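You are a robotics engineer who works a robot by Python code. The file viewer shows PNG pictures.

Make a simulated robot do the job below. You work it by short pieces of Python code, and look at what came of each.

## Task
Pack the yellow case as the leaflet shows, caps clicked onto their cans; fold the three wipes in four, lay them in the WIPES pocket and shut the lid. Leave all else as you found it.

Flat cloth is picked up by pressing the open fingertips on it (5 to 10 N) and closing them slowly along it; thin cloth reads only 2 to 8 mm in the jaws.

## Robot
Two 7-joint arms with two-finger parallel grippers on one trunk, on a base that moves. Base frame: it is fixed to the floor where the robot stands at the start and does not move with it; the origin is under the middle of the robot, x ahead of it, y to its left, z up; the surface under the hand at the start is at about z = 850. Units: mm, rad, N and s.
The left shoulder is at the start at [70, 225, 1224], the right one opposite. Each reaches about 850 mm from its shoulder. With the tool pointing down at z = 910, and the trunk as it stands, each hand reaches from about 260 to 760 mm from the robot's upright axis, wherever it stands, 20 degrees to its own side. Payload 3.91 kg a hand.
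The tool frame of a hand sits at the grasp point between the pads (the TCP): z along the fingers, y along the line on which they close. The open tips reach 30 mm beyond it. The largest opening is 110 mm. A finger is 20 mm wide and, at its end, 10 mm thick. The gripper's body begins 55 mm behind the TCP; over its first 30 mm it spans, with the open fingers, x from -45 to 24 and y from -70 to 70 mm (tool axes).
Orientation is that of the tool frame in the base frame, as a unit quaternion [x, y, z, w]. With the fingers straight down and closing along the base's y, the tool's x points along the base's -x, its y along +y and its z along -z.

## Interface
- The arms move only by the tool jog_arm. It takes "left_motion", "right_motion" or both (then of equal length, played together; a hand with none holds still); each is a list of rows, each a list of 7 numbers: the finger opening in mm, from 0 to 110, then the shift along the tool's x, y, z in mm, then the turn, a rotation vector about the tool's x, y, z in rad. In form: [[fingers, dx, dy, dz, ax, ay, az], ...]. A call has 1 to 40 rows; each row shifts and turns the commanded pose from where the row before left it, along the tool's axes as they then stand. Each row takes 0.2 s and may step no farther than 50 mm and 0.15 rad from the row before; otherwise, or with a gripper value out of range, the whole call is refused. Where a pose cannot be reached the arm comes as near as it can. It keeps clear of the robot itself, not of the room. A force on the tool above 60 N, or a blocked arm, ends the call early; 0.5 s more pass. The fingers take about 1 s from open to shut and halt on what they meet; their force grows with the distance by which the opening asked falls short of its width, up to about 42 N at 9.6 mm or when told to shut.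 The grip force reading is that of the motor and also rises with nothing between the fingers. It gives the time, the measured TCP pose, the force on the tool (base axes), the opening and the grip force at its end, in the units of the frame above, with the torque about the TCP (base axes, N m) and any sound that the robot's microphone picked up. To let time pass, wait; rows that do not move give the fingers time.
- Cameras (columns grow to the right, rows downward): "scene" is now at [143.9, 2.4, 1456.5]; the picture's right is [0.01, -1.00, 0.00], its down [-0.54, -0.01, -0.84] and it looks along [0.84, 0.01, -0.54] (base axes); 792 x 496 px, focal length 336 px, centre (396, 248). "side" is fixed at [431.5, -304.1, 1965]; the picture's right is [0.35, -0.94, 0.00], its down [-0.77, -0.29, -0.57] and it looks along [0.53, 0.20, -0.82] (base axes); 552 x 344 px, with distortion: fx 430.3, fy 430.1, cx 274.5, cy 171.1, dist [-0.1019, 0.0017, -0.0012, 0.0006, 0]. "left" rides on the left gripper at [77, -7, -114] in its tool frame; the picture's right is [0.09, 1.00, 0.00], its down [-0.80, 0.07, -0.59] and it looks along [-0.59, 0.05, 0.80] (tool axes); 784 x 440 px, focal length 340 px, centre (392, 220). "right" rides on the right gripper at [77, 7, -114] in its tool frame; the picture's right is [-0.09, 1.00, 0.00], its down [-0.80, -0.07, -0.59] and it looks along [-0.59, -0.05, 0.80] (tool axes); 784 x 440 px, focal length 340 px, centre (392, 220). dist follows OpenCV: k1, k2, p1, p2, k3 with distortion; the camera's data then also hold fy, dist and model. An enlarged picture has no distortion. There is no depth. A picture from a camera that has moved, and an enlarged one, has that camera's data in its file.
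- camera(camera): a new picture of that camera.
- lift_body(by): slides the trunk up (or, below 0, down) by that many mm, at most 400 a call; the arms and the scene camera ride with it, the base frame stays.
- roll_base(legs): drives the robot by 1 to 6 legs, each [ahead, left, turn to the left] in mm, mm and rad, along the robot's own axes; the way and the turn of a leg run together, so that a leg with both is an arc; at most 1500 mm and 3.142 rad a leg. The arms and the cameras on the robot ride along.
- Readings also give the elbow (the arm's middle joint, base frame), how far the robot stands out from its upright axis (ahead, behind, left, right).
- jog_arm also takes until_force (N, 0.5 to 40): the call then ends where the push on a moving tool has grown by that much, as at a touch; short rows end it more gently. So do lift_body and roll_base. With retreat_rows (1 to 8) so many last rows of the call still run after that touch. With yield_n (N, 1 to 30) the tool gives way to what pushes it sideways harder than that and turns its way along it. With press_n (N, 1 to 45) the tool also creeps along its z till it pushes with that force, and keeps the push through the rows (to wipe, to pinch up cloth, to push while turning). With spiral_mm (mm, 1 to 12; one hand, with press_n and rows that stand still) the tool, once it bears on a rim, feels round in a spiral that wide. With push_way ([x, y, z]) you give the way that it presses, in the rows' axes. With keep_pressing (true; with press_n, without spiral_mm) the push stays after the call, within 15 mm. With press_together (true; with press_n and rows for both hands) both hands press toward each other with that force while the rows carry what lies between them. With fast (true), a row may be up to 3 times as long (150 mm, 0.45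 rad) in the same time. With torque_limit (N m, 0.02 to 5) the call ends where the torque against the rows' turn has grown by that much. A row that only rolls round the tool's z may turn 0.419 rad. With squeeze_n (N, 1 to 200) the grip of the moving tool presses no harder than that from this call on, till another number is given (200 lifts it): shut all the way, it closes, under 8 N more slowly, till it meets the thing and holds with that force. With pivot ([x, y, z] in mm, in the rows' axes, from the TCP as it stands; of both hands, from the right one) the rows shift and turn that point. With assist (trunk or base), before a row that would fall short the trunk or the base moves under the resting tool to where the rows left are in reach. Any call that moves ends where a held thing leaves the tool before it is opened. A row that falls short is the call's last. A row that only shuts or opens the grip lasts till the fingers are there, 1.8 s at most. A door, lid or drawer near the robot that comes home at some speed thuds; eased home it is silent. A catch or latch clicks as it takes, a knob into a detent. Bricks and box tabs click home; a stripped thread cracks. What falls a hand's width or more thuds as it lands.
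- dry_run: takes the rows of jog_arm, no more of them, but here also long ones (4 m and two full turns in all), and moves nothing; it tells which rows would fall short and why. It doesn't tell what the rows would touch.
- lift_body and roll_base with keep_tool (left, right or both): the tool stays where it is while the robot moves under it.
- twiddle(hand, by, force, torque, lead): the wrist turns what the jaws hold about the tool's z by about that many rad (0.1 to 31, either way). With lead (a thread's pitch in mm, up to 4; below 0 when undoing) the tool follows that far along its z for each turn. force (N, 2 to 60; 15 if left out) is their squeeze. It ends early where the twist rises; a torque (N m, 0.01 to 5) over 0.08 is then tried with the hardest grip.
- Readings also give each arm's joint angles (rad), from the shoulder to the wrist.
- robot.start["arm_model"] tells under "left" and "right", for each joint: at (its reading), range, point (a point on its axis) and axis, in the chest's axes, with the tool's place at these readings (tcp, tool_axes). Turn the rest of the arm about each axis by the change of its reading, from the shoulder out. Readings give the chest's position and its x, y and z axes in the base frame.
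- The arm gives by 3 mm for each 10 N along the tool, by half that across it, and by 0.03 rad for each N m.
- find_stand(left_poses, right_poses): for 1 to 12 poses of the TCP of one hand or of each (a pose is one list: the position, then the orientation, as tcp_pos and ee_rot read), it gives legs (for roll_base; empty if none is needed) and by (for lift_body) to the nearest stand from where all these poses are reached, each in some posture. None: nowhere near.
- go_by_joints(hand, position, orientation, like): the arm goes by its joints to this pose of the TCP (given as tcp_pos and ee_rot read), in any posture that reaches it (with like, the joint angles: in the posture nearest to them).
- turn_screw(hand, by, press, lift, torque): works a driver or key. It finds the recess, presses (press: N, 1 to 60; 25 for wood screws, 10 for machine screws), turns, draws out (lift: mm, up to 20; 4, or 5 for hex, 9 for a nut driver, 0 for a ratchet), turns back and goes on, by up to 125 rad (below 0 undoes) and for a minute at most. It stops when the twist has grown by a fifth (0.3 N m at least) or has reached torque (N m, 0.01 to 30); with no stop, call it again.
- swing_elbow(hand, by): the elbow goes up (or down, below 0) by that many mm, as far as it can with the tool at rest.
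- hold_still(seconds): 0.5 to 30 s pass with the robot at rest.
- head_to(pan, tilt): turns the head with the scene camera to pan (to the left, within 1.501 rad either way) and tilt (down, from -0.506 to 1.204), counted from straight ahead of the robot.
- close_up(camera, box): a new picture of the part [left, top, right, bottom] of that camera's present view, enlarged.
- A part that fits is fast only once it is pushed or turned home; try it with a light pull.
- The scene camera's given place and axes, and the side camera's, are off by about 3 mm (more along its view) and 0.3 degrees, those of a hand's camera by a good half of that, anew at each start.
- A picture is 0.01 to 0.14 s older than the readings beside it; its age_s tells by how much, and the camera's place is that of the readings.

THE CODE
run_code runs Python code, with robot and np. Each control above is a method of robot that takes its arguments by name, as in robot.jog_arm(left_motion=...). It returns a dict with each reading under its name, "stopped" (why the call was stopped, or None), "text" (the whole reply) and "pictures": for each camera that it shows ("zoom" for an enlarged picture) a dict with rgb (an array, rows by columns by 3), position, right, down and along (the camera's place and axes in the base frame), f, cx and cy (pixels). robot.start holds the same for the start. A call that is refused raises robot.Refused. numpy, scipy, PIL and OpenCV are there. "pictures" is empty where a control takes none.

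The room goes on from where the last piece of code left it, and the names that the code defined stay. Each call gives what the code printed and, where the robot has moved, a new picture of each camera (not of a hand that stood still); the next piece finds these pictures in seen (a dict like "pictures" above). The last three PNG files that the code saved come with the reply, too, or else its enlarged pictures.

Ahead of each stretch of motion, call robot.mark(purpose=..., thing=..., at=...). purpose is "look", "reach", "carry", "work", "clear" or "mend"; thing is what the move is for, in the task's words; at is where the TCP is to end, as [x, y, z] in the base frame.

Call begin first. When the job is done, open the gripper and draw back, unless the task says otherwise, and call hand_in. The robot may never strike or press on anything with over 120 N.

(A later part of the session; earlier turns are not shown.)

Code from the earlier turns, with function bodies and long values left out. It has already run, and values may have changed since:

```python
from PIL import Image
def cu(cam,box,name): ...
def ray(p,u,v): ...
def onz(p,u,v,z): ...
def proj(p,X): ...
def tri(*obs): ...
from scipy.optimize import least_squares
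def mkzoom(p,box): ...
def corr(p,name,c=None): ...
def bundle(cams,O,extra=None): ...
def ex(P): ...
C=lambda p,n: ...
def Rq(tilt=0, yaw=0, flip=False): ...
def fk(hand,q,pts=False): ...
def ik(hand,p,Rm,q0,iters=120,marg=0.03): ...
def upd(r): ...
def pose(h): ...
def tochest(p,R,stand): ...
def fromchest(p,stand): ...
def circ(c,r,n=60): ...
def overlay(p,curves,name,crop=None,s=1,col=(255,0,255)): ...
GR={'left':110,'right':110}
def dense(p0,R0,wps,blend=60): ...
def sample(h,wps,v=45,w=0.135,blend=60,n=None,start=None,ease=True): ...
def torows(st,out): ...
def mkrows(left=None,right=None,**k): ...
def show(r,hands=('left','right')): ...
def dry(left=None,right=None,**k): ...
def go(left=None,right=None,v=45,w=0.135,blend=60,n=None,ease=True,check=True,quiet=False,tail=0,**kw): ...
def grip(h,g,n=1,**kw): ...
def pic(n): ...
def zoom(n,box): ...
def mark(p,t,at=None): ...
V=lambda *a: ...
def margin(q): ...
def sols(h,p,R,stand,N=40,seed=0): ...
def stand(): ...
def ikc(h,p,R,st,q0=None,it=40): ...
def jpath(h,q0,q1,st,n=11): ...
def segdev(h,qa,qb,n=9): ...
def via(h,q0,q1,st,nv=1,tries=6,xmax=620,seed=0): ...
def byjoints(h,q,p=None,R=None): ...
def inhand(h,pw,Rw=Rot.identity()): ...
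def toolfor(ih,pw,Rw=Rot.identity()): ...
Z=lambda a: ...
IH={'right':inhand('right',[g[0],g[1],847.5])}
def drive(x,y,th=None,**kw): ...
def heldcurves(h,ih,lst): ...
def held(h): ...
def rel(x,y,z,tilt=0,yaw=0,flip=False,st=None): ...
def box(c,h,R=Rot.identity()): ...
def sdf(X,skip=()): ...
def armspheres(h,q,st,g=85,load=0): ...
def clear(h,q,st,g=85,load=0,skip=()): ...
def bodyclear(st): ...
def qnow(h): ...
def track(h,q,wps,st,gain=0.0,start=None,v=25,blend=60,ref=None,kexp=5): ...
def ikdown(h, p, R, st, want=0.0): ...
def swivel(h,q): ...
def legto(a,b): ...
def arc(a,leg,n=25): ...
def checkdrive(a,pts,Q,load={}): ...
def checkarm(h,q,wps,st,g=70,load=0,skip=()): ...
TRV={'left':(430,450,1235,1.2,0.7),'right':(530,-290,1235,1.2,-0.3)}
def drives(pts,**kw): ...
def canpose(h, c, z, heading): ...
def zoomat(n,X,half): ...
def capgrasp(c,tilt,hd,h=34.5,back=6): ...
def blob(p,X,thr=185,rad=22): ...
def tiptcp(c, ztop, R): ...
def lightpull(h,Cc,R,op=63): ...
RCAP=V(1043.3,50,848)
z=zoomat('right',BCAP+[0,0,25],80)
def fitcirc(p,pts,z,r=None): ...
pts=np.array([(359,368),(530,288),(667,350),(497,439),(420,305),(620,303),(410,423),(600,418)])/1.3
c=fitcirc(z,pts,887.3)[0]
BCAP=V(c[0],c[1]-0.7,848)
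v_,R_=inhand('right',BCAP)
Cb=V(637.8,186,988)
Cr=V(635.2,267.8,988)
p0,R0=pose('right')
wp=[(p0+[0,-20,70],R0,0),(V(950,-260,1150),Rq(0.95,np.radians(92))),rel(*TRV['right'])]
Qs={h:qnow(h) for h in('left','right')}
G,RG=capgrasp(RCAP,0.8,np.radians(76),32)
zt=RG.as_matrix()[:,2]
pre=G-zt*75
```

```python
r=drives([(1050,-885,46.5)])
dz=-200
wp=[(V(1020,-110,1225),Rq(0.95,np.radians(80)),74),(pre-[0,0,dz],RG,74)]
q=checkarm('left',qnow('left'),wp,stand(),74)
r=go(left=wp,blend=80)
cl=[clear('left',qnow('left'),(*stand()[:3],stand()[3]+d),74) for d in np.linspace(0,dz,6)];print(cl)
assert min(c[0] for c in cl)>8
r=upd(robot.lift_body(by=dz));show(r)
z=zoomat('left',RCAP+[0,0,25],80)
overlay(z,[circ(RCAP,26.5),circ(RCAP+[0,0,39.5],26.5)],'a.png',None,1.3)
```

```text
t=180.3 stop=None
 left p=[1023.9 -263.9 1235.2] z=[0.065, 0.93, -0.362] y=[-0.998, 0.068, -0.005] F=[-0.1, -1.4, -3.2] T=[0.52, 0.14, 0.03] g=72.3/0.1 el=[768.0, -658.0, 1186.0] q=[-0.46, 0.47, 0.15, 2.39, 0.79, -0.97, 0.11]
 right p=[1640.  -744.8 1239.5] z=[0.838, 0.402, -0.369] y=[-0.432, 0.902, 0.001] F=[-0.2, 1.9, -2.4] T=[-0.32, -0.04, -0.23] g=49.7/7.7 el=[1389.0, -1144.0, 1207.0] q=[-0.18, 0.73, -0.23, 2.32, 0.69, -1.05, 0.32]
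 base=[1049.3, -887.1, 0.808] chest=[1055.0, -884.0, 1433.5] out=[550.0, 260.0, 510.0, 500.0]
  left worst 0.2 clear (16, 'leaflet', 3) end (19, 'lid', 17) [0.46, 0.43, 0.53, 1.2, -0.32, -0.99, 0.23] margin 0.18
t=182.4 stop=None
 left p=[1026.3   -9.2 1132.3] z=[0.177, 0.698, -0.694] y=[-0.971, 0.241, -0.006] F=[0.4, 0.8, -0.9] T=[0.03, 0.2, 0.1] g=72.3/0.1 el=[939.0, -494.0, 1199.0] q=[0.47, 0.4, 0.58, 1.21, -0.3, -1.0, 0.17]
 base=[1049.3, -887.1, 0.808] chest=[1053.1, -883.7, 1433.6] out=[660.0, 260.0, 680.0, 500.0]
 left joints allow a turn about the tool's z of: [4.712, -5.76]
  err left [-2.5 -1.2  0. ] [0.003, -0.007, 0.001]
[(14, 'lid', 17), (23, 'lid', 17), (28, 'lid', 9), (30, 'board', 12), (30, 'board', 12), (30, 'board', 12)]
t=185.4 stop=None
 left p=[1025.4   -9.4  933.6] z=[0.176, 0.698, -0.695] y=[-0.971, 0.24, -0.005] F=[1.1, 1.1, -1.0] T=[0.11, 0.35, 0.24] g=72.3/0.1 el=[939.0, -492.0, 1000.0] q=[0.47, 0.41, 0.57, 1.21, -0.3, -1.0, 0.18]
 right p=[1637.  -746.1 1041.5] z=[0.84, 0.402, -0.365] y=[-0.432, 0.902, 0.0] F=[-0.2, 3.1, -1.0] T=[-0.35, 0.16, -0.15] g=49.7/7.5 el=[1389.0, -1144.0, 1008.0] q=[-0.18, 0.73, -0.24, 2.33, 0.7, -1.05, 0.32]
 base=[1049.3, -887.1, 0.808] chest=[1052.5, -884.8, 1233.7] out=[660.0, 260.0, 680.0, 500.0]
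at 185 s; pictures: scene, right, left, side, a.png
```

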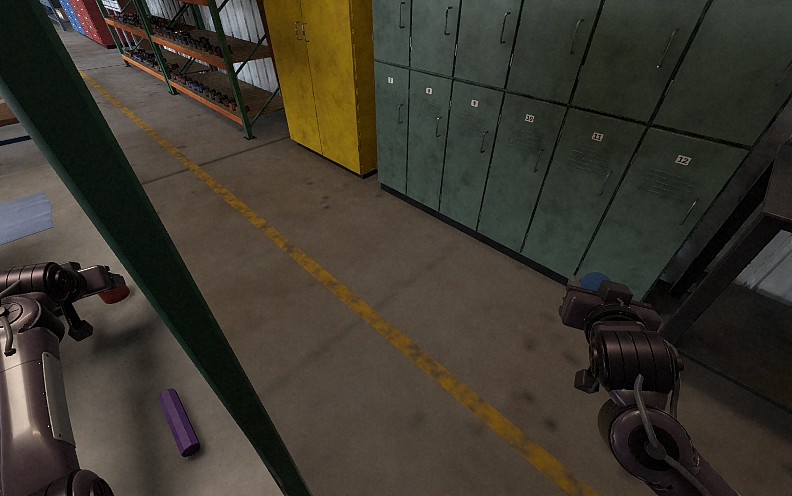

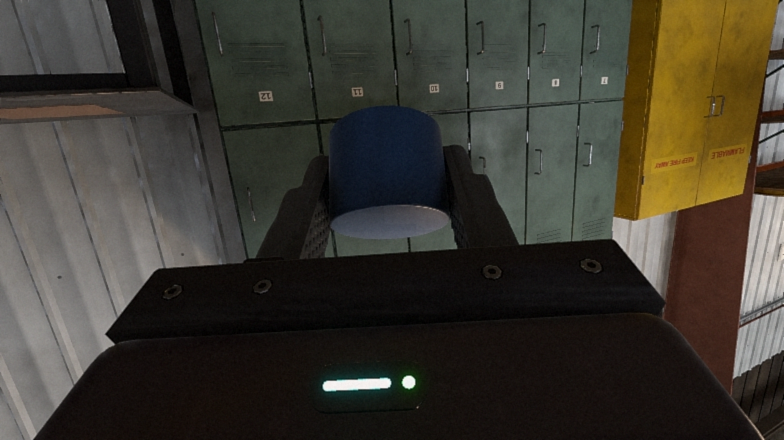

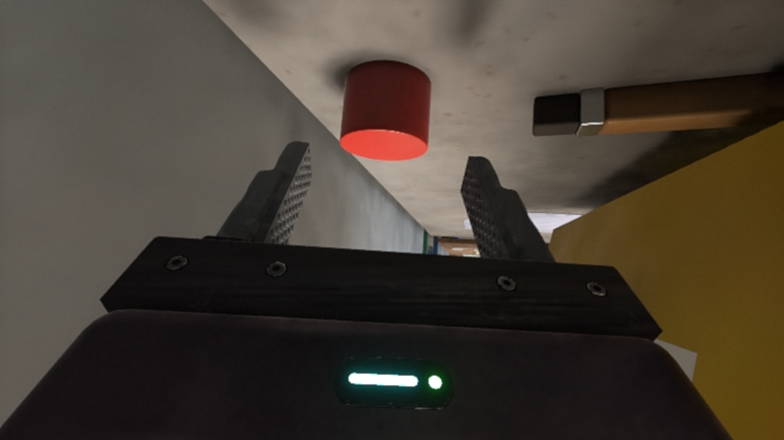

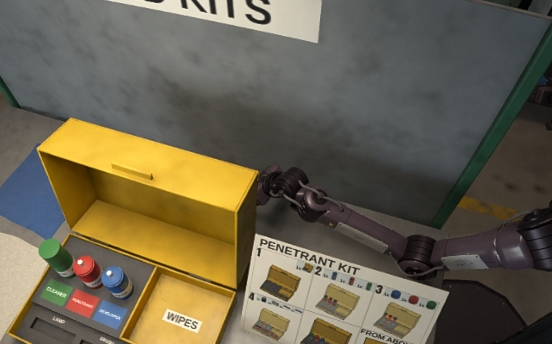

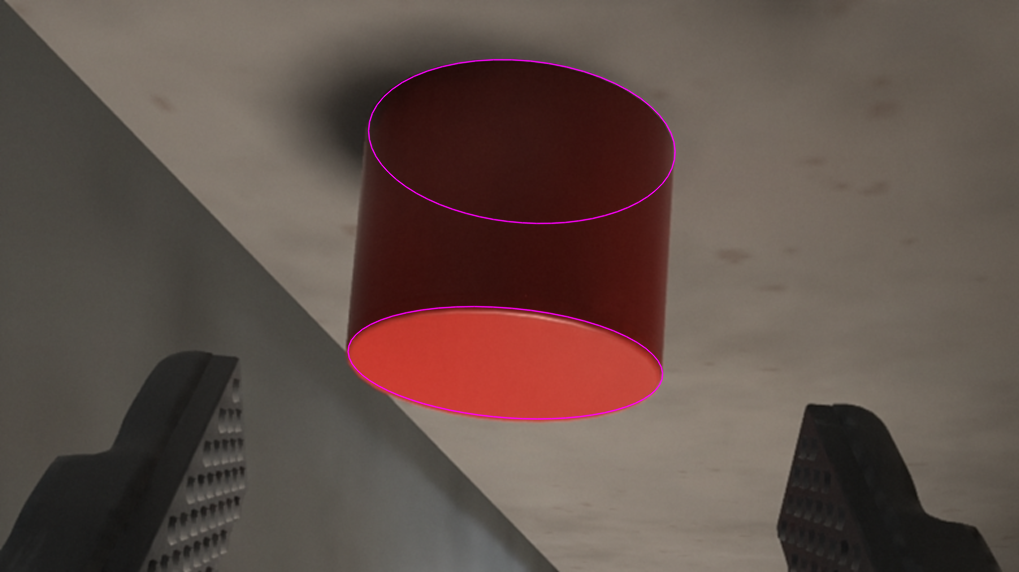

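```python
zb2=zoom('left',[520,30,784,178]);Image.fromarray(zb2['rgb']).save('b.png')
G,RG=capgrasp(RCAP,0.8,np.radians(76),32.5)
r=go(left=[(G,RG,70)],v=25)
r=grip('left',0,squeeze_n=10)
v_,R_=inhand('left',RCAP);print(v_);v_[1]=0;IH['left']=(v_,R_)
overlay(zoom('left',[270,85,510,265]),heldcurves('left',IH['left'],[(0,26.5),(39.5,26.5)]),'a.png',None,1.3)
```

```text
t=186.9 stop=None
 left p=[1042.4   45.1  879.4] z=[0.172, 0.697, -0.696] y=[-0.97, 0.242, 0.004] F=[0.0, -1.7, -1.7] T=[0.37, 0.24, 0.08] g=69.3/0.0 el=[952.0, -444.0, 1051.0] q=[0.71, 0.51, 0.41, 0.68, -0.18, -0.71, 0.09]
 base=[1049.3, -887.1, 0.808] chest=[1052.8, -884.1, 1233.7] out=[720.0, 260.0, 700.0, 500.0]
 left joints allow a turn about the tool's z of: [5.411, -5.585]
  err left [ 0.6  0.9 -1.1] [0.001, 0.003, -0.001]
t=188.8 stop=None
 left p=[1042.2   45.1  879.8] z=[0.171, 0.693, -0.701] y=[-0.97, 0.242, 0.003] F=[0.2, -1.4, -0.4] T=[0.28, 0.17, 0.18] g=49.7/9.2 el=[953.0, -443.0, 1052.0] q=[0.72, 0.51, 0.41, 0.67, -0.18, -0.72, 0.09]
 base=[1049.3, -887.1, 0.808] chest=[1052.8, -884.5, 1233.7] out=[710.0, 260.0, 700.0, 500.0]
 left joints allow a turn about the tool's z of: [5.411, -5.585]
[19.2  0.  25.9]
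at 189 s; pictures: scene, left, side, b.png, a.png
```

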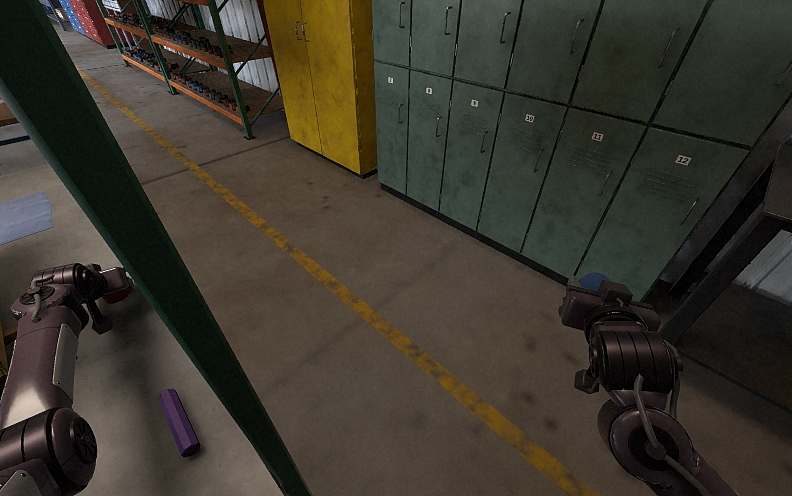

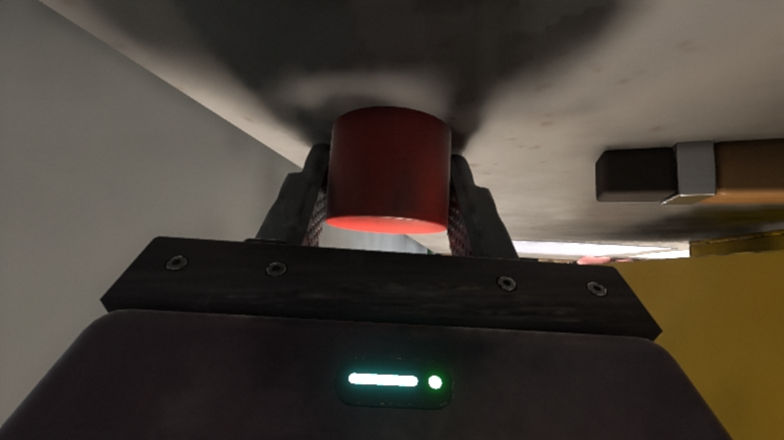

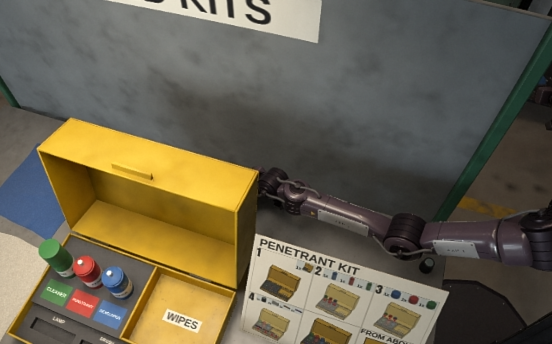

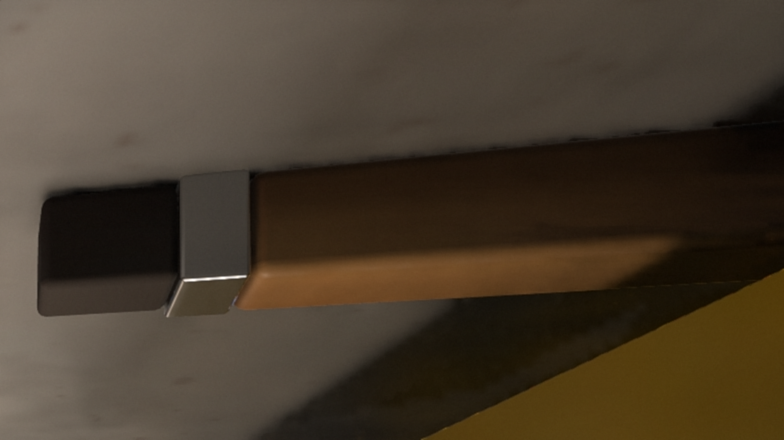

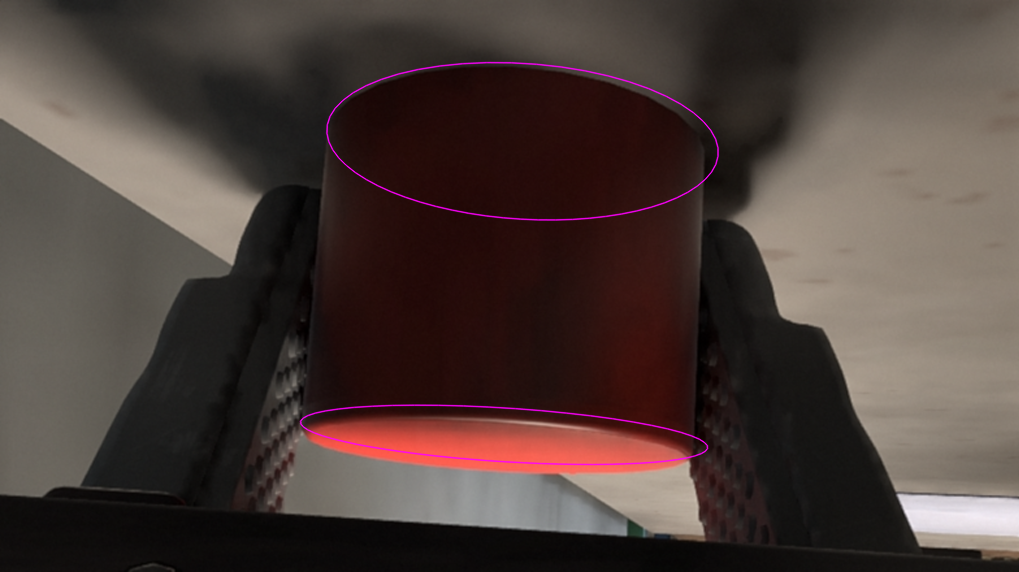

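```python
mark('carry','red cap',[629,268,1021])
r=go(left=[(pre,RG,0)],quiet=True)
r=upd(robot.lift_body(by=200))
wp=[(V(1020,-110,1225),Rq(0.95,np.radians(80)),0),rel(420,460,1240,1.2,0.72)]
q=checkarm('left',qnow('left'),wp,stand(),55)
r=go(left=wp,blend=80)
Qs={h:qnow(h) for h in('left','right')}
stF=checkdrive(stand(),[(50,-850,0),(25,225,0)],Qs,{'right':40,'left':40})
checkarm('left',Qs['left'],[canpose('left',Cr+[-70,80,0],1090,-0.1),canpose('left',Cr,1050,-0.15),canpose('left',Cr,988,-0.15)],stF,55)
checkarm('right',Qs['right'],[canpose('right',Cb+[-70,-80,0],1090,0.1),canpose('right',Cb,1050,0.1),canpose('right',Cb,988,0.1)],stF,55)
```

```text
left worst 0.2 clear (17, 'lid', 17) end (50, 'board', 12) [-0.53, 0.58, 0.15, 2.41, 0.86, -1.01, 0.18] margin 0.11
t=195.5 stop=None
 left p=[1005.7 -265.7 1239.8] z=[0.039, 0.932, -0.36] y=[-0.999, 0.043, 0.002] F=[0.2, -1.0, -2.9] T=[0.5, 0.16, 0.22] g=49.4/8.5 el=[750.0, -655.0, 1199.0] q=[-0.52, 0.52, 0.19, 2.4, 0.8, -1.0, 0.17]
 base=[1049.3, -887.1, 0.808] chest=[1052.4, -885.7, 1433.3] out=[550.0, 260.0, 510.0, 500.0]
 left joints allow a turn about the tool's z of: [4.014, -1.745]
  err left [-1.3 -0.1 -0.2] [0.003, 0.002, -0.0]
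 to (50, -850) leg [-929.34, 438.78, -0.81] body (37, 'board') {'left': (53, 'board', 12), 'right': (289, 'board', 9)}
 to (25, 225) leg [-25.0, 1075.0, 0.0] body (89, 'legR') {'left': (279, 'case', 11), 'right': (222, 'lid', 23)}
  left worst 0.1 clear (85, 'lid', 23) end (85, 'lid', 23) [0.18, -0.02, -0.49, 1.48, 0.3, -0.88, 0.05] margin 0.1
  right worst 0.0 clear (86, 'case', 23) end (86, 'case', 23) [0.3, 0.05, -0.57, 1.45, 0.21, -1.09, 0.28] margin 0.2
at 196 s; pictures: scene, right, left, side
```

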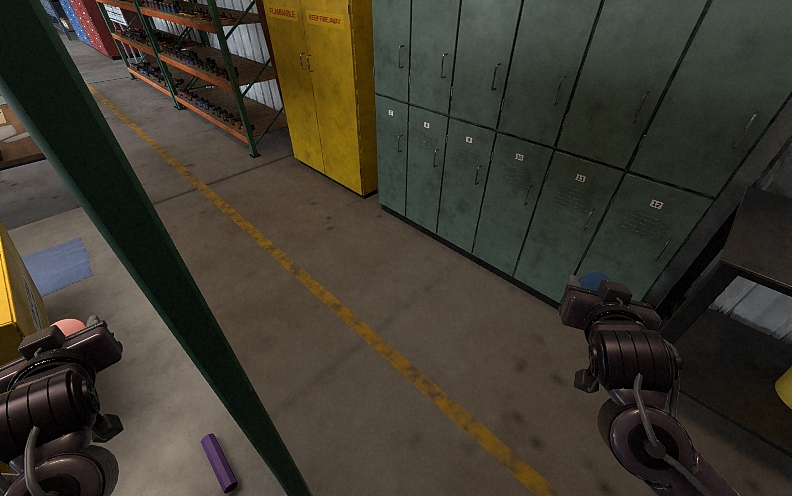

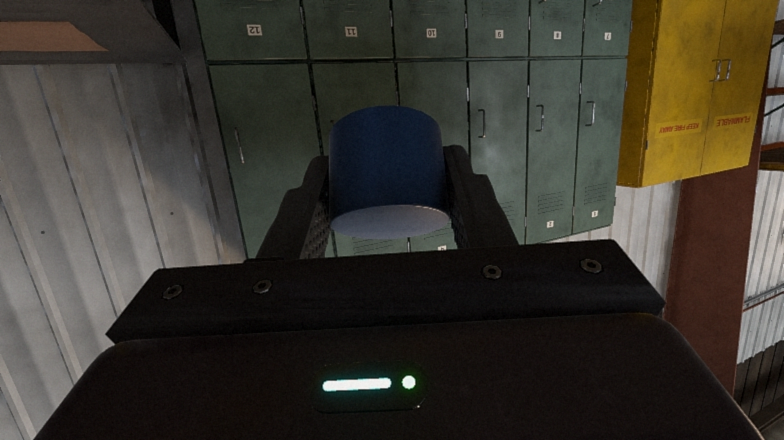

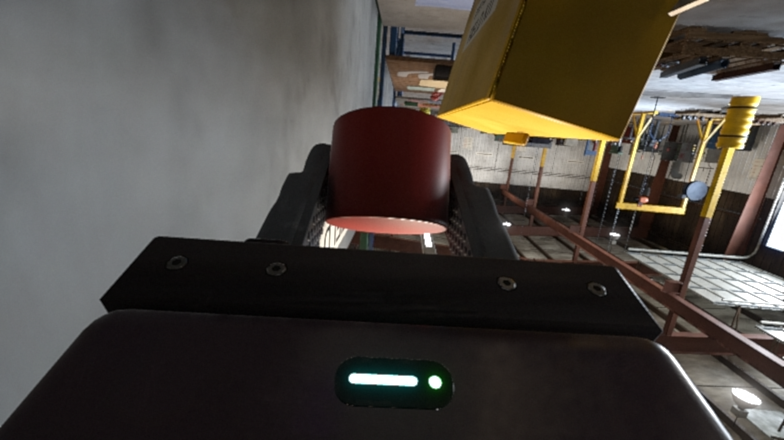

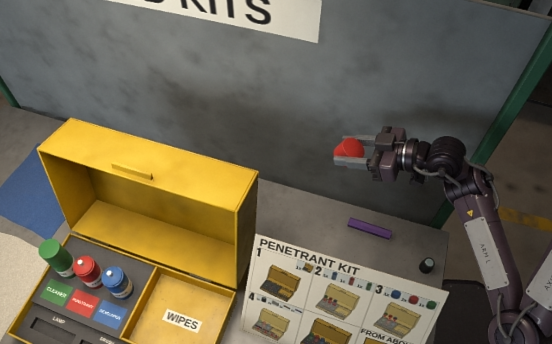

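```python
r=drives([(50,-850,0),(30,235,0)])
wp=[canpose('left',Cr+[-70,80,0],1100,-0.05),canpose('left',Cr,1055,-0.05),canpose('left',Cr,1019,-0.05)]
checkarm('left',qnow('left'),wp,stand(),55)
r=go(left=wp,blend=[90,25],tail=1)
print(held('left')[0],held('left')[1].as_rotvec().round(3).tolist())
cc=heldcurves('left',IH['left'],[(0,26.5),(39.5,26.5)])+[circ(Cr,26.5),circ(Cr+[0,0,25],6.5)]
overlay(zoomat('side',Cr+[0,0,30],26),cc,'a.png',None,1.6)
overlay(zoom('left',[230,0,550,255]),cc,'b.png',None,1.3)
```

```text
t=206.2 stop=None
 left p=[ 494.2  698.4 1239.4] z=[0.71, 0.605, -0.361] y=[-0.648, 0.762, 0.002] F=[0.2, -0.6, -2.7] T=[0.38, -0.05, 0.15] g=49.4/8.4 el=[35.0, 619.0, 1199.0] q=[-0.51, 0.52, 0.19, 2.4, 0.8, -1.0, 0.17]
 right p=[ 572.9  -91.7 1241.2] z=[0.867, -0.34, -0.365] y=[0.365, 0.931, -0.001] F=[2.5, 1.0, -1.1] T=[-0.18, 0.21, -0.22] g=49.7/7.9 el=[112.0, -183.0, 1207.0] q=[-0.18, 0.73, -0.23, 2.32, 0.69, -1.05, 0.32]
 base=[61.8, 240.9, -0.018] chest=[71.9, 242.1, 1433.3] out=[550.0, 260.0, 510.0, 500.0]
 cut short: leg 1
  left worst 0.1 clear (95, 'lid', 23) end (95, 'lid', 23) [0.12, -0.05, -0.62, 1.63, 0.68, -0.95, -0.13] margin 0.09
t=209.5 stop=None
 left p=[ 630.3  264.7 1051.7] z=[0.713, -0.034, -0.7] y=[0.052, 0.999, 0.005] F=[1.8, -1.7, 1.3] T=[0.3, 0.44, 0.13] g=51.0/14.9 el=[191.0, 439.0, 1138.0] q=[0.11, -0.04, -0.63, 1.65, 0.7, -0.95, -0.14]
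 base=[61.8, 240.5, -0.018] chest=[72.9, 237.4, 1433.1] out=[590.0, 260.0, 290.0, 500.0]
 left joints allow a turn about the tool's z of: [6.109, -0.175]
  err left [ 0.1 -3.3  0.9] [0.002, -0.001, 0.0]
[ 635.3  264.6 1019.9] [0.002, 0.001, -1.378]
at 209 s; pictures: scene, right, left, side, a.png, b.png
```

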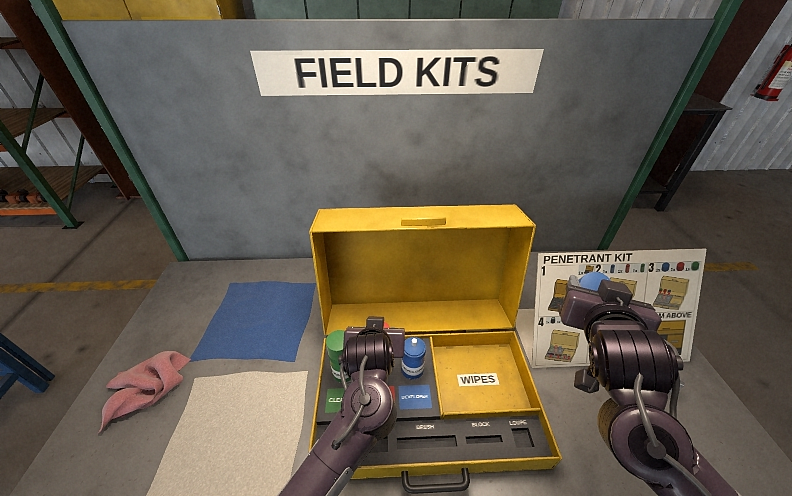

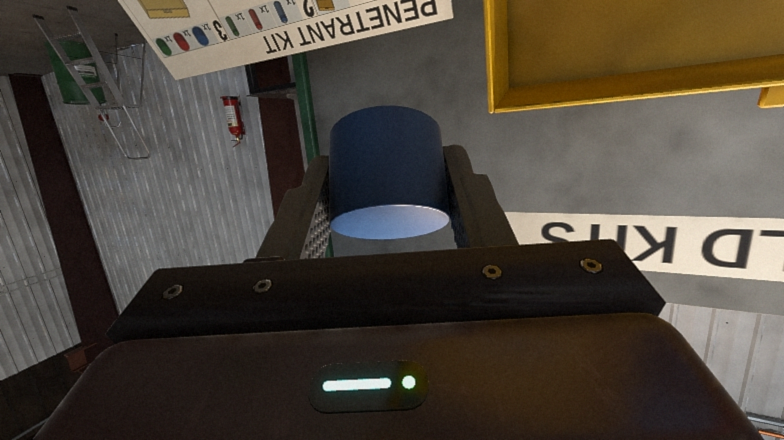

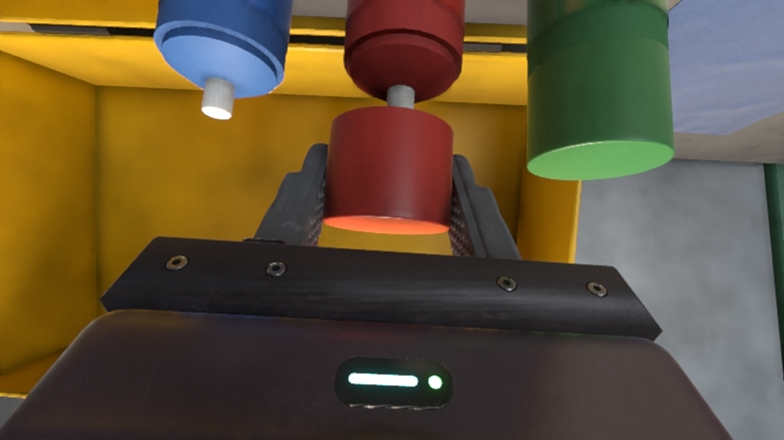

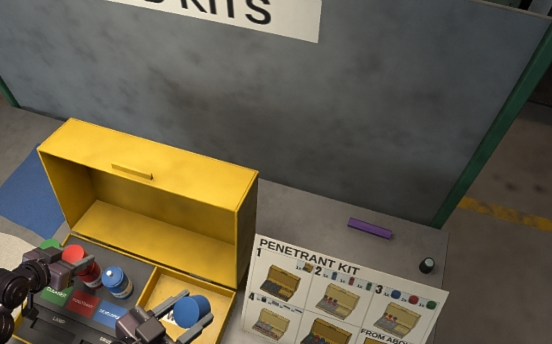

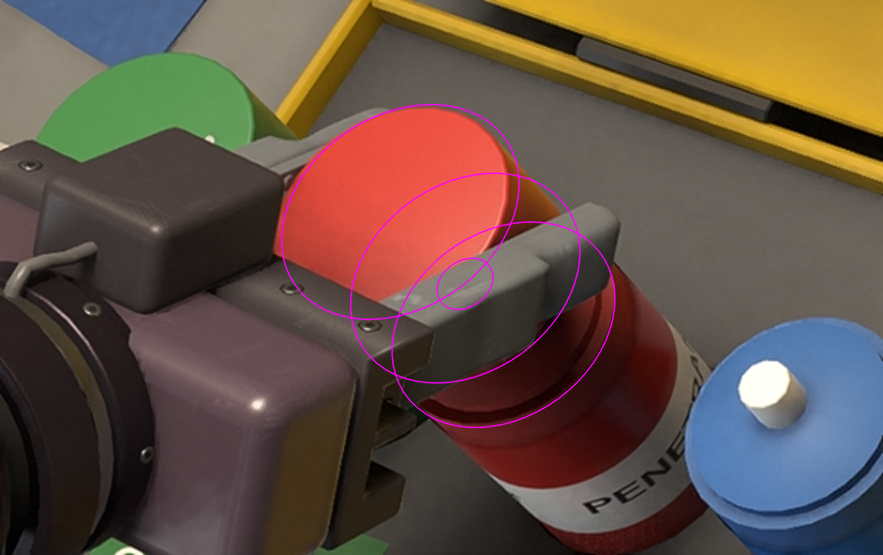

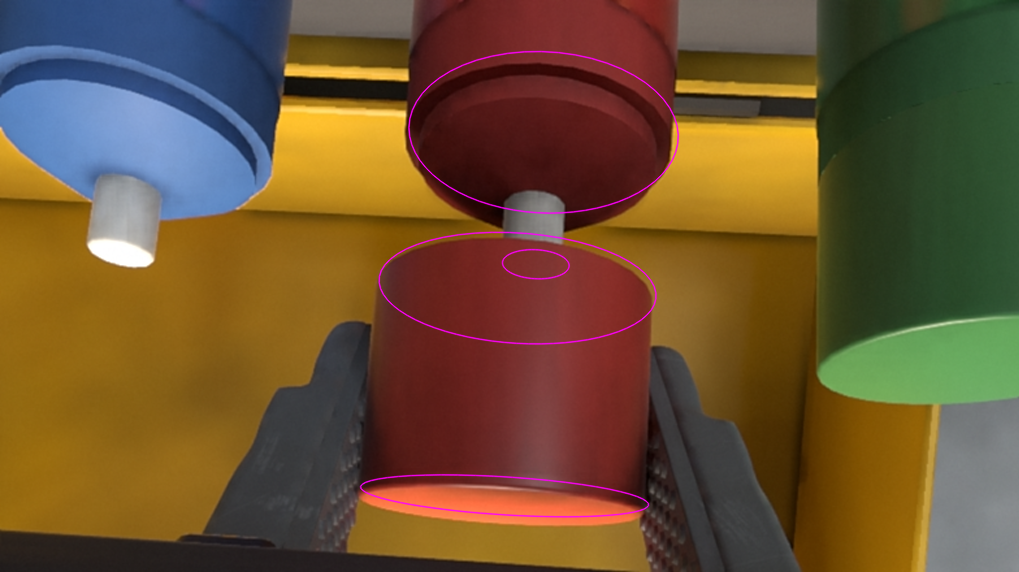

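```python
def setcap(h,Cc,hd,name):
    mark('work',name,canpose(h,Cc,988,hd)[0])
    r=go(**{h:[canpose(h,Cc,1006,hd),canpose(h,Cc,982,hd)]},v=7,blend=0,until_force=7,ease=False)
    print('cap foot',held(h)[0])
    Image.fromarray(zoom(h,[250,20,530,265])['rgb']).save('c.png')
    return held(h)[0]
def presscap(h,Cc,hd,tilt,F=32):
    p0,R0=pose(h);Rp=Rq(tilt,hd);T=tiptcp(Cc,1028.5,Rp)
    grip_=robot.jog_arm(**{h+'_motion':[[62,0,0,0,0,0,0]]});upd(grip_);GR[h]=62
    go(**{h:[(T+[0,0,7],Rp,62)]},quiet=True)
    upd(robot.jog_arm(**{h+'_motion':[[22,0,0,0,0,0,0]]}));GR[h]=22
    r=go(**{h:[(T-[0,0,26],Rp,22)]},v=5,until_force=F,ease=False)
    return r,Rp
f=setcap('left',Cr,-0.05,'red cap')
assert f[2]<991.5
r,Rp=presscap('left',Cr,-0.05,0.7)
Image.fromarray(zoom('left',[230,0,550,225])['rgb']).save('b.png')
```

```text
t=211.7 stop=stopped in row 6 (left hand): the force on the tool changed by as much as was asked; the commanded pose now lies on the row's line, as far along as the tool got
 left p=[ 631.7  267.9 1023.3] z=[0.713, -0.036, -0.7] y=[0.05, 0.999, -0.001] F=[1.4, -2.0, 1.1] T=[0.33, 0.36, 0.17] g=52.1/9.0 el=[182.0, 436.0, 1136.0] q=[0.08, -0.05, -0.58, 1.59, 0.62, -0.87, -0.09]
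 base=[61.8, 240.5, -0.018] chest=[73.5, 237.4, 1433.0] out=[590.0, 260.0, 280.0, 500.0]
 left joints allow a turn about the tool's z of: [6.109, -0.175]
 stopped in row 6 (left hand): the force on the tool changed by as much as was asked; the commanded pose now lies on the row's line, as far along as the tool got
  err left [ 1.5 -0.1  9.5] [-0.003, -0.0, 0.003]
cap foot [636.7 267.6 991.5]
Traceback (most recent call last):
  File "code75", line 16, in <module>
    assert f[2]<991.5
           ^^^^^^^^^^
AssertionError
at 212 s; pictures: scene, left, side, c.png
```

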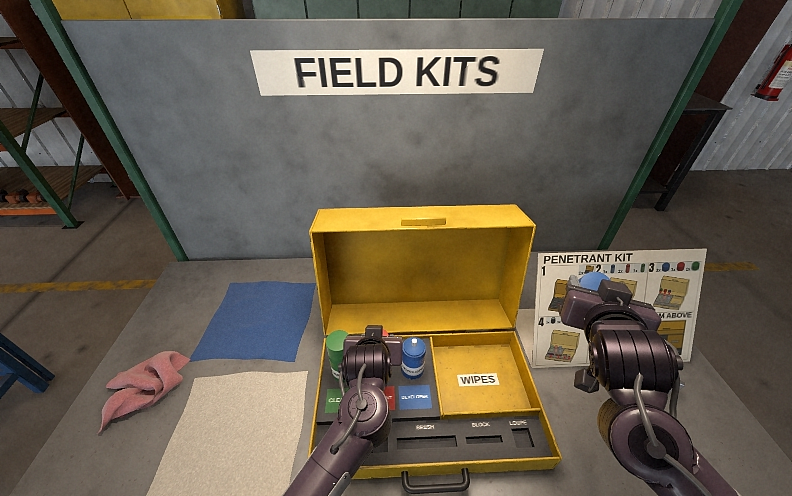

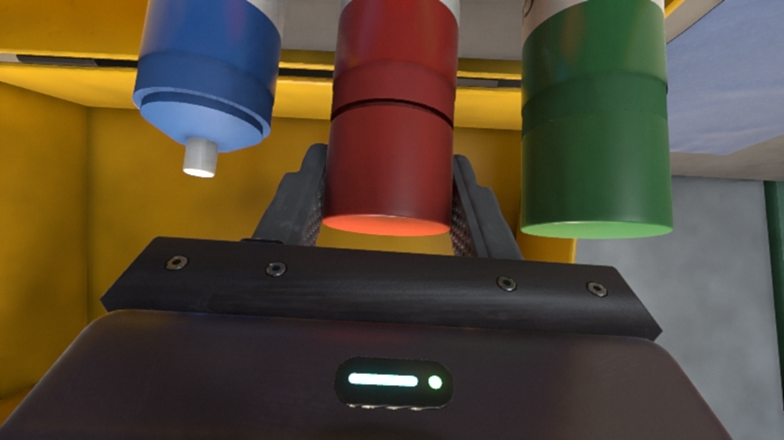

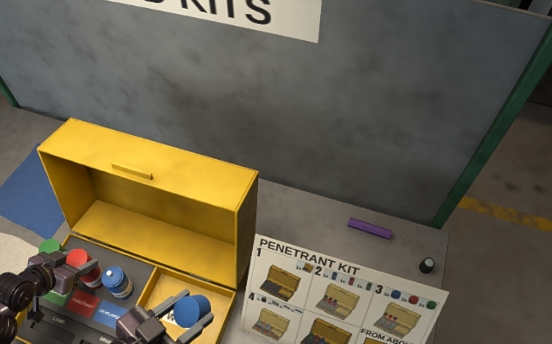

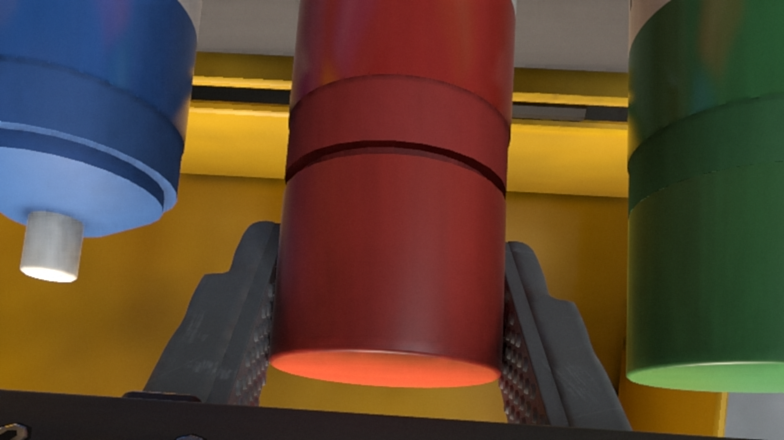

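```python
def presscap(h,Cc,hd,tilt,F=32):
    p0,R0=pose(h);Rp=Rq(tilt,hd);T=tiptcp(Cc,1030.5,Rp)
    upd(robot.jog_arm(**{h+'_motion':[[62,0,0,0,0,0,0]]}));GR[h]=62
    go(**{h:[(T+[0,0,6],Rp,62)]},quiet=True)
    upd(robot.jog_arm(**{h+'_motion':[[22,0,0,0,0,0,0]]}));GR[h]=22
    r=go(**{h:[(T-[0,0,28],Rp,22)]},v=5,until_force=F,ease=False)
    return r,Rp
r,Rp=presscap('left',Cr,-0.05,0.7)
Image.fromarray(zoom('left',[230,0,550,225])['rgb']).save('b.png')
```

```text
t=218.6 stop=stopped in row 7 (left hand): the force on the tool changed by as much as was asked; the commanded pose now lies on the row's line, as far along as the tool got
 left p=[ 624.6  267.4 1059.4] z=[0.655, -0.032, -0.755] y=[0.048, 0.999, -0.001] F=[-0.3, -0.2, 6.3] T=[0.33, 0.26, 0.04] g=23.0/0.5 el=[201.0, 439.0, 1139.0] q=[0.15, -0.04, -0.64, 1.67, 0.76, -1.08, -0.19]
 base=[62.0, 240.4, -0.018] chest=[73.1, 237.0, 1432.8] out=[580.0, 260.0, 290.0, 500.0]
 left joints allow a turn about the tool's z of: [6.109, -0.175]
 heard: snap
 stopped in row 7 (left hand): the force on the tool changed by as much as was asked; the commanded pose now lies on the row's line, as far along as the tool got
  err left [ 2.2 -1.  28.5] [-0.002, -0.016, 0.002]
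at 219 s; pictures: scene, left, side, b.png
```

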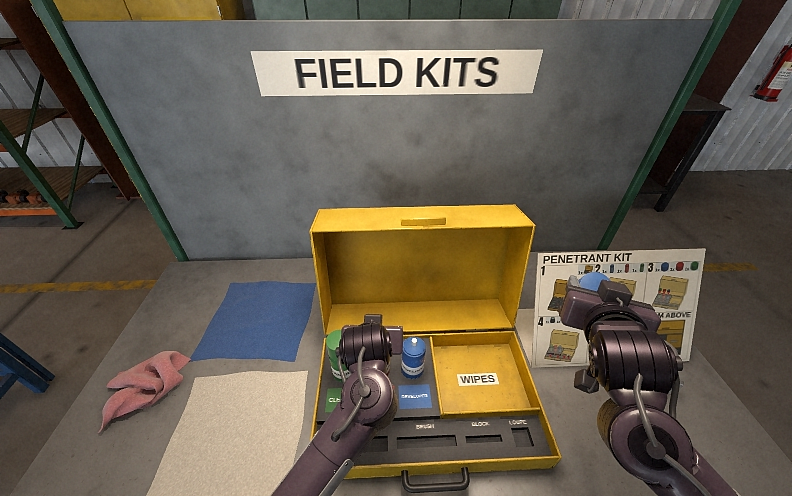

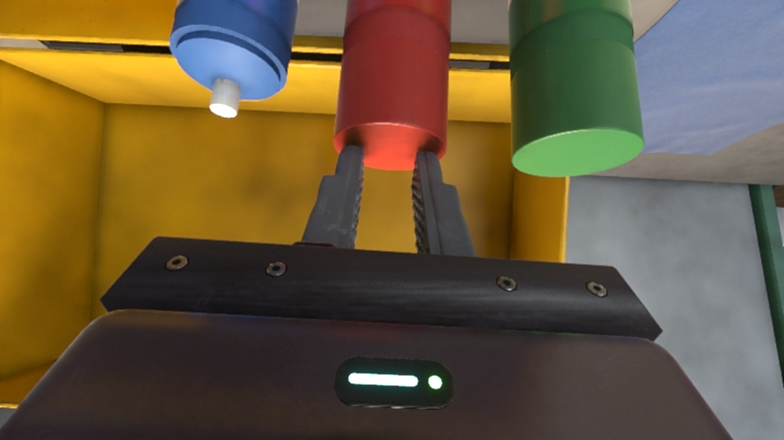

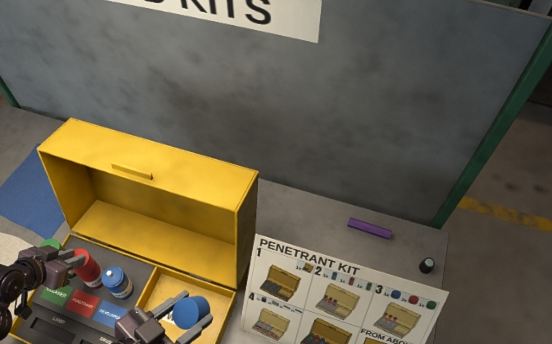

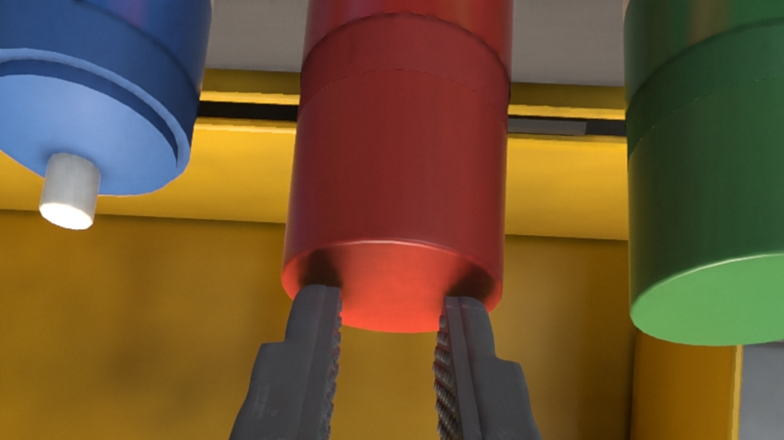

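```python
mark('work','red cap',[630,268,1022])
p1=lightpull('left',Cr,Rp)
```

```text
t=222.9 stop=None
 left p=[ 630.2  268.1 1022.8] z=[0.637, -0.033, -0.77] y=[0.056, 0.998, 0.003] F=[0.9, -1.8, 1.7] T=[0.27, 0.46, 0.17] g=52.0/12.3 el=[194.0, 428.0, 1139.0] q=[0.12, -0.08, -0.56, 1.58, 0.65, -1.0, -0.15]
 base=[61.8, 240.5, -0.018] chest=[72.8, 237.4, 1433.1] out=[590.0, 260.0, 280.0, 500.0]
 left joints allow a turn about the tool's z of: [6.109, -0.175]
t=224.1 stop=None
 left p=[ 629.8  268.4 1028.7] z=[0.647, -0.032, -0.762] y=[0.048, 0.999, -0.002] F=[0.7, -2.1, -0.8] T=[0.46, 0.45, 0.22] g=52.0/12.2 el=[193.0, 429.0, 1139.0] q=[0.12, -0.08, -0.57, 1.59, 0.66, -1.0, -0.15]
 base=[61.8, 240.5, -0.018] chest=[73.0, 237.7, 1433.1] out=[590.0, 260.0, 280.0, 500.0]
 left joints allow a turn about the tool's z of: [6.109, -0.175]
  err left [-0.4  0.3 -0.1] [-0.002, -0.005, 0.002]
at 224 s; pictures: scene, left, side, a.png, b.png
```

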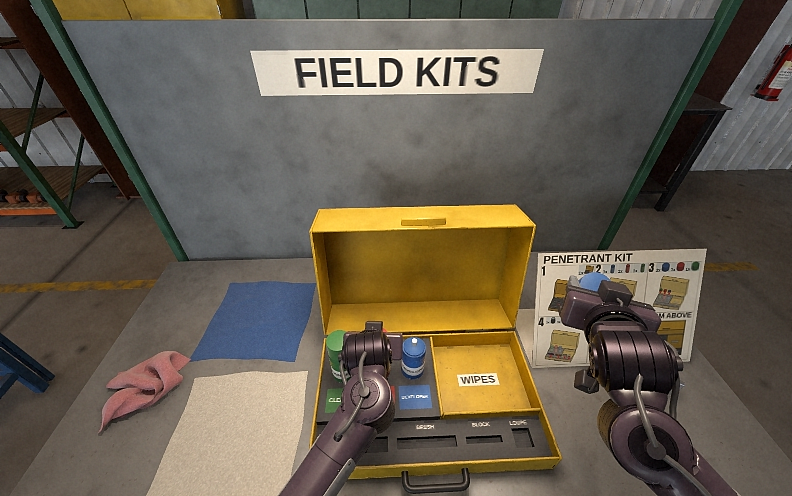

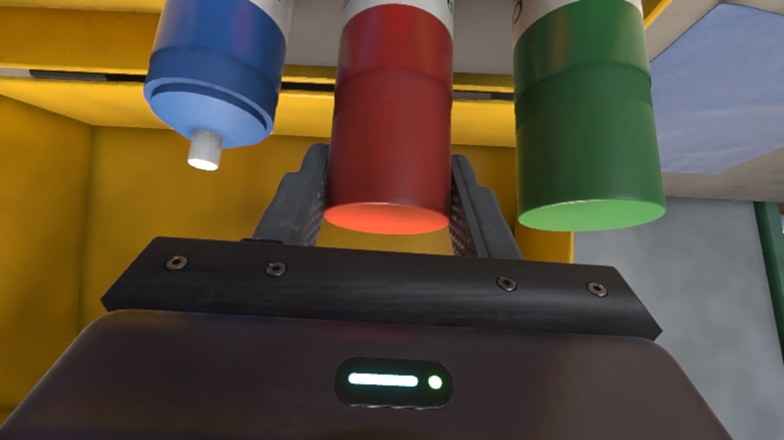

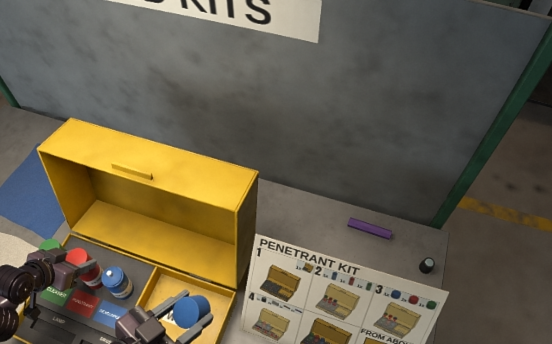

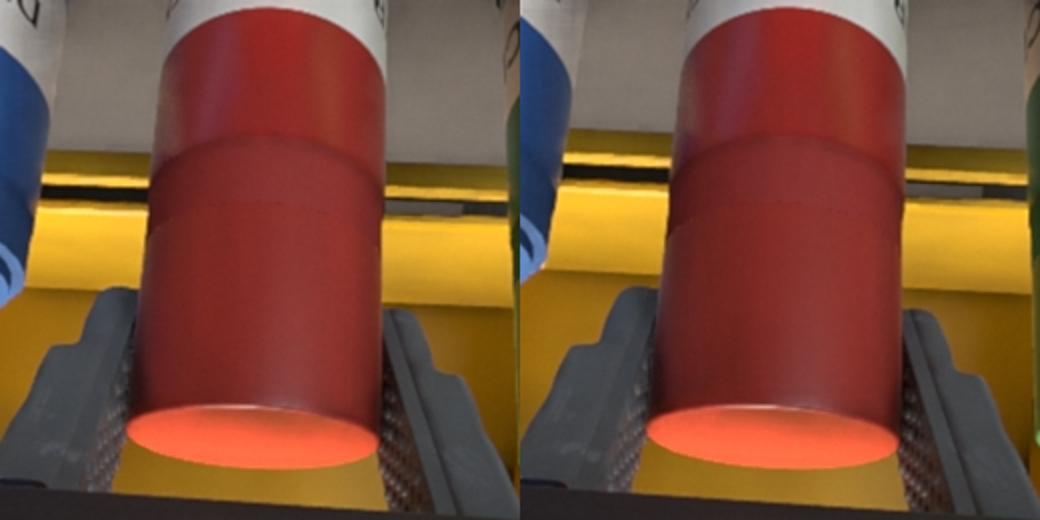

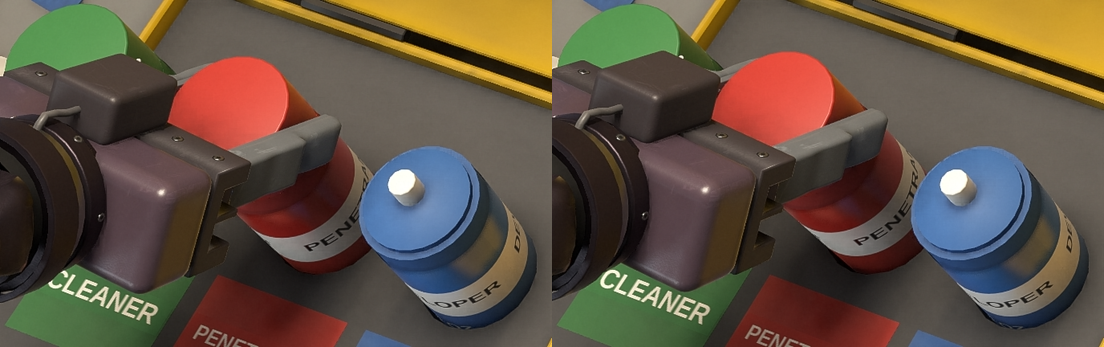

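```python
r=go(left=[(p1,Rp,0)],v=4,quiet=True)
mark('clear','red cap',rel(*TRV['left'])[0])
upd(robot.jog_arm(left_motion=[[62,0,0,0,0,0,0]]));GR['left']=62
p0,R0=pose('left');TRV['left']=(425,455,1240,1.2,0.72)
wl=[(p0+[-35,0,65],R0,62),rel(*TRV['left'])]
r=go(left=wl,right=[canpose('right',Cb+[-60,-110,0],1110,0.0)],blend=50)
mark('carry','blue cap',canpose('right',Cb,988,0.05)[0])
r=go(right=[canpose('right',Cb,1058,0.05),canpose('right',Cb,1019,0.05)],blend=25,tail=1)
print(held('right')[0],held('right')[1].as_rotvec().round(3).tolist())
cc=heldcurves('right',IH['right'],[(0,26.5),(39.5,26.5)])+[circ(Cb,26.5),circ(Cb+[0,0,25],6.5)]
overlay(zoom('right',[230,0,550,255]),cc,'b.png',None,1.3)
```

```text
t=229.7 stop=None
 left p=[ 495.5  687.1 1240. ] z=[0.713, 0.6, -0.363] y=[-0.644, 0.765, -0.001] F=[0.3, -2.5, -2.3] T=[0.55, -0.2, 0.36] g=62.0/0.2 el=[50.0, 548.0, 1159.9] q=[-0.39, 0.27, 0.18, 2.42, 0.79, -0.94, -0.1]
 right p=[ 571.    77.4 1143.4] z=[0.608, -0.004, -0.794] y=[-0.004, 1.0, -0.008] F=[2.8, 0.6, -0.3] T=[0.06, 0.39, 0.03] g=49.7/7.9 el=[157.0, -54.0, 1141.0] q=[0.01, 0.25, -0.37, 2.15, 0.26, -1.46, 0.16]
 base=[61.8, 240.5, -0.018] chest=[71.9, 240.1, 1433.0] out=[530.0, 260.0, 500.0, 360.0]
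 left joints allow a turn about the tool's z of: [4.014, -1.222]
 right joints allow a turn about the tool's z of: [3.84, -4.538]
  err left [ 0.6 -0.7  0. ] [-0.001, -0.0, -0.002]
  err right [-0.1  1.3 -0.1] [-0.003, -0.003, -0.002]
t=231.6 stop=None
 right p=[ 630.   186.6 1052. ] z=[0.601, 0.032, -0.799] y=[-0.059, 0.998, -0.005] F=[0.2, 0.5, 0.6] T=[0.16, 0.27, 0.16] g=51.2/14.6 el=[223.0, -22.0, 1148.0] q=[0.24, 0.16, -0.68, 1.68, 0.3, -1.23, 0.33]
 base=[61.8, 240.5, -0.018] chest=[72.5, 240.9, 1433.0] out=[590.0, 260.0, 510.0, 330.0]
 right joints allow a turn about the tool's z of: [1.047, -6.109]
  err right [-1.1  0.8 -0.5] [-0.001, 0.005, 0.003]
[ 636.5  186.8 1018.5] [-0.005, 0.004, -1.543]
at 232 s; pictures: scene, right, left, side, b.png
```

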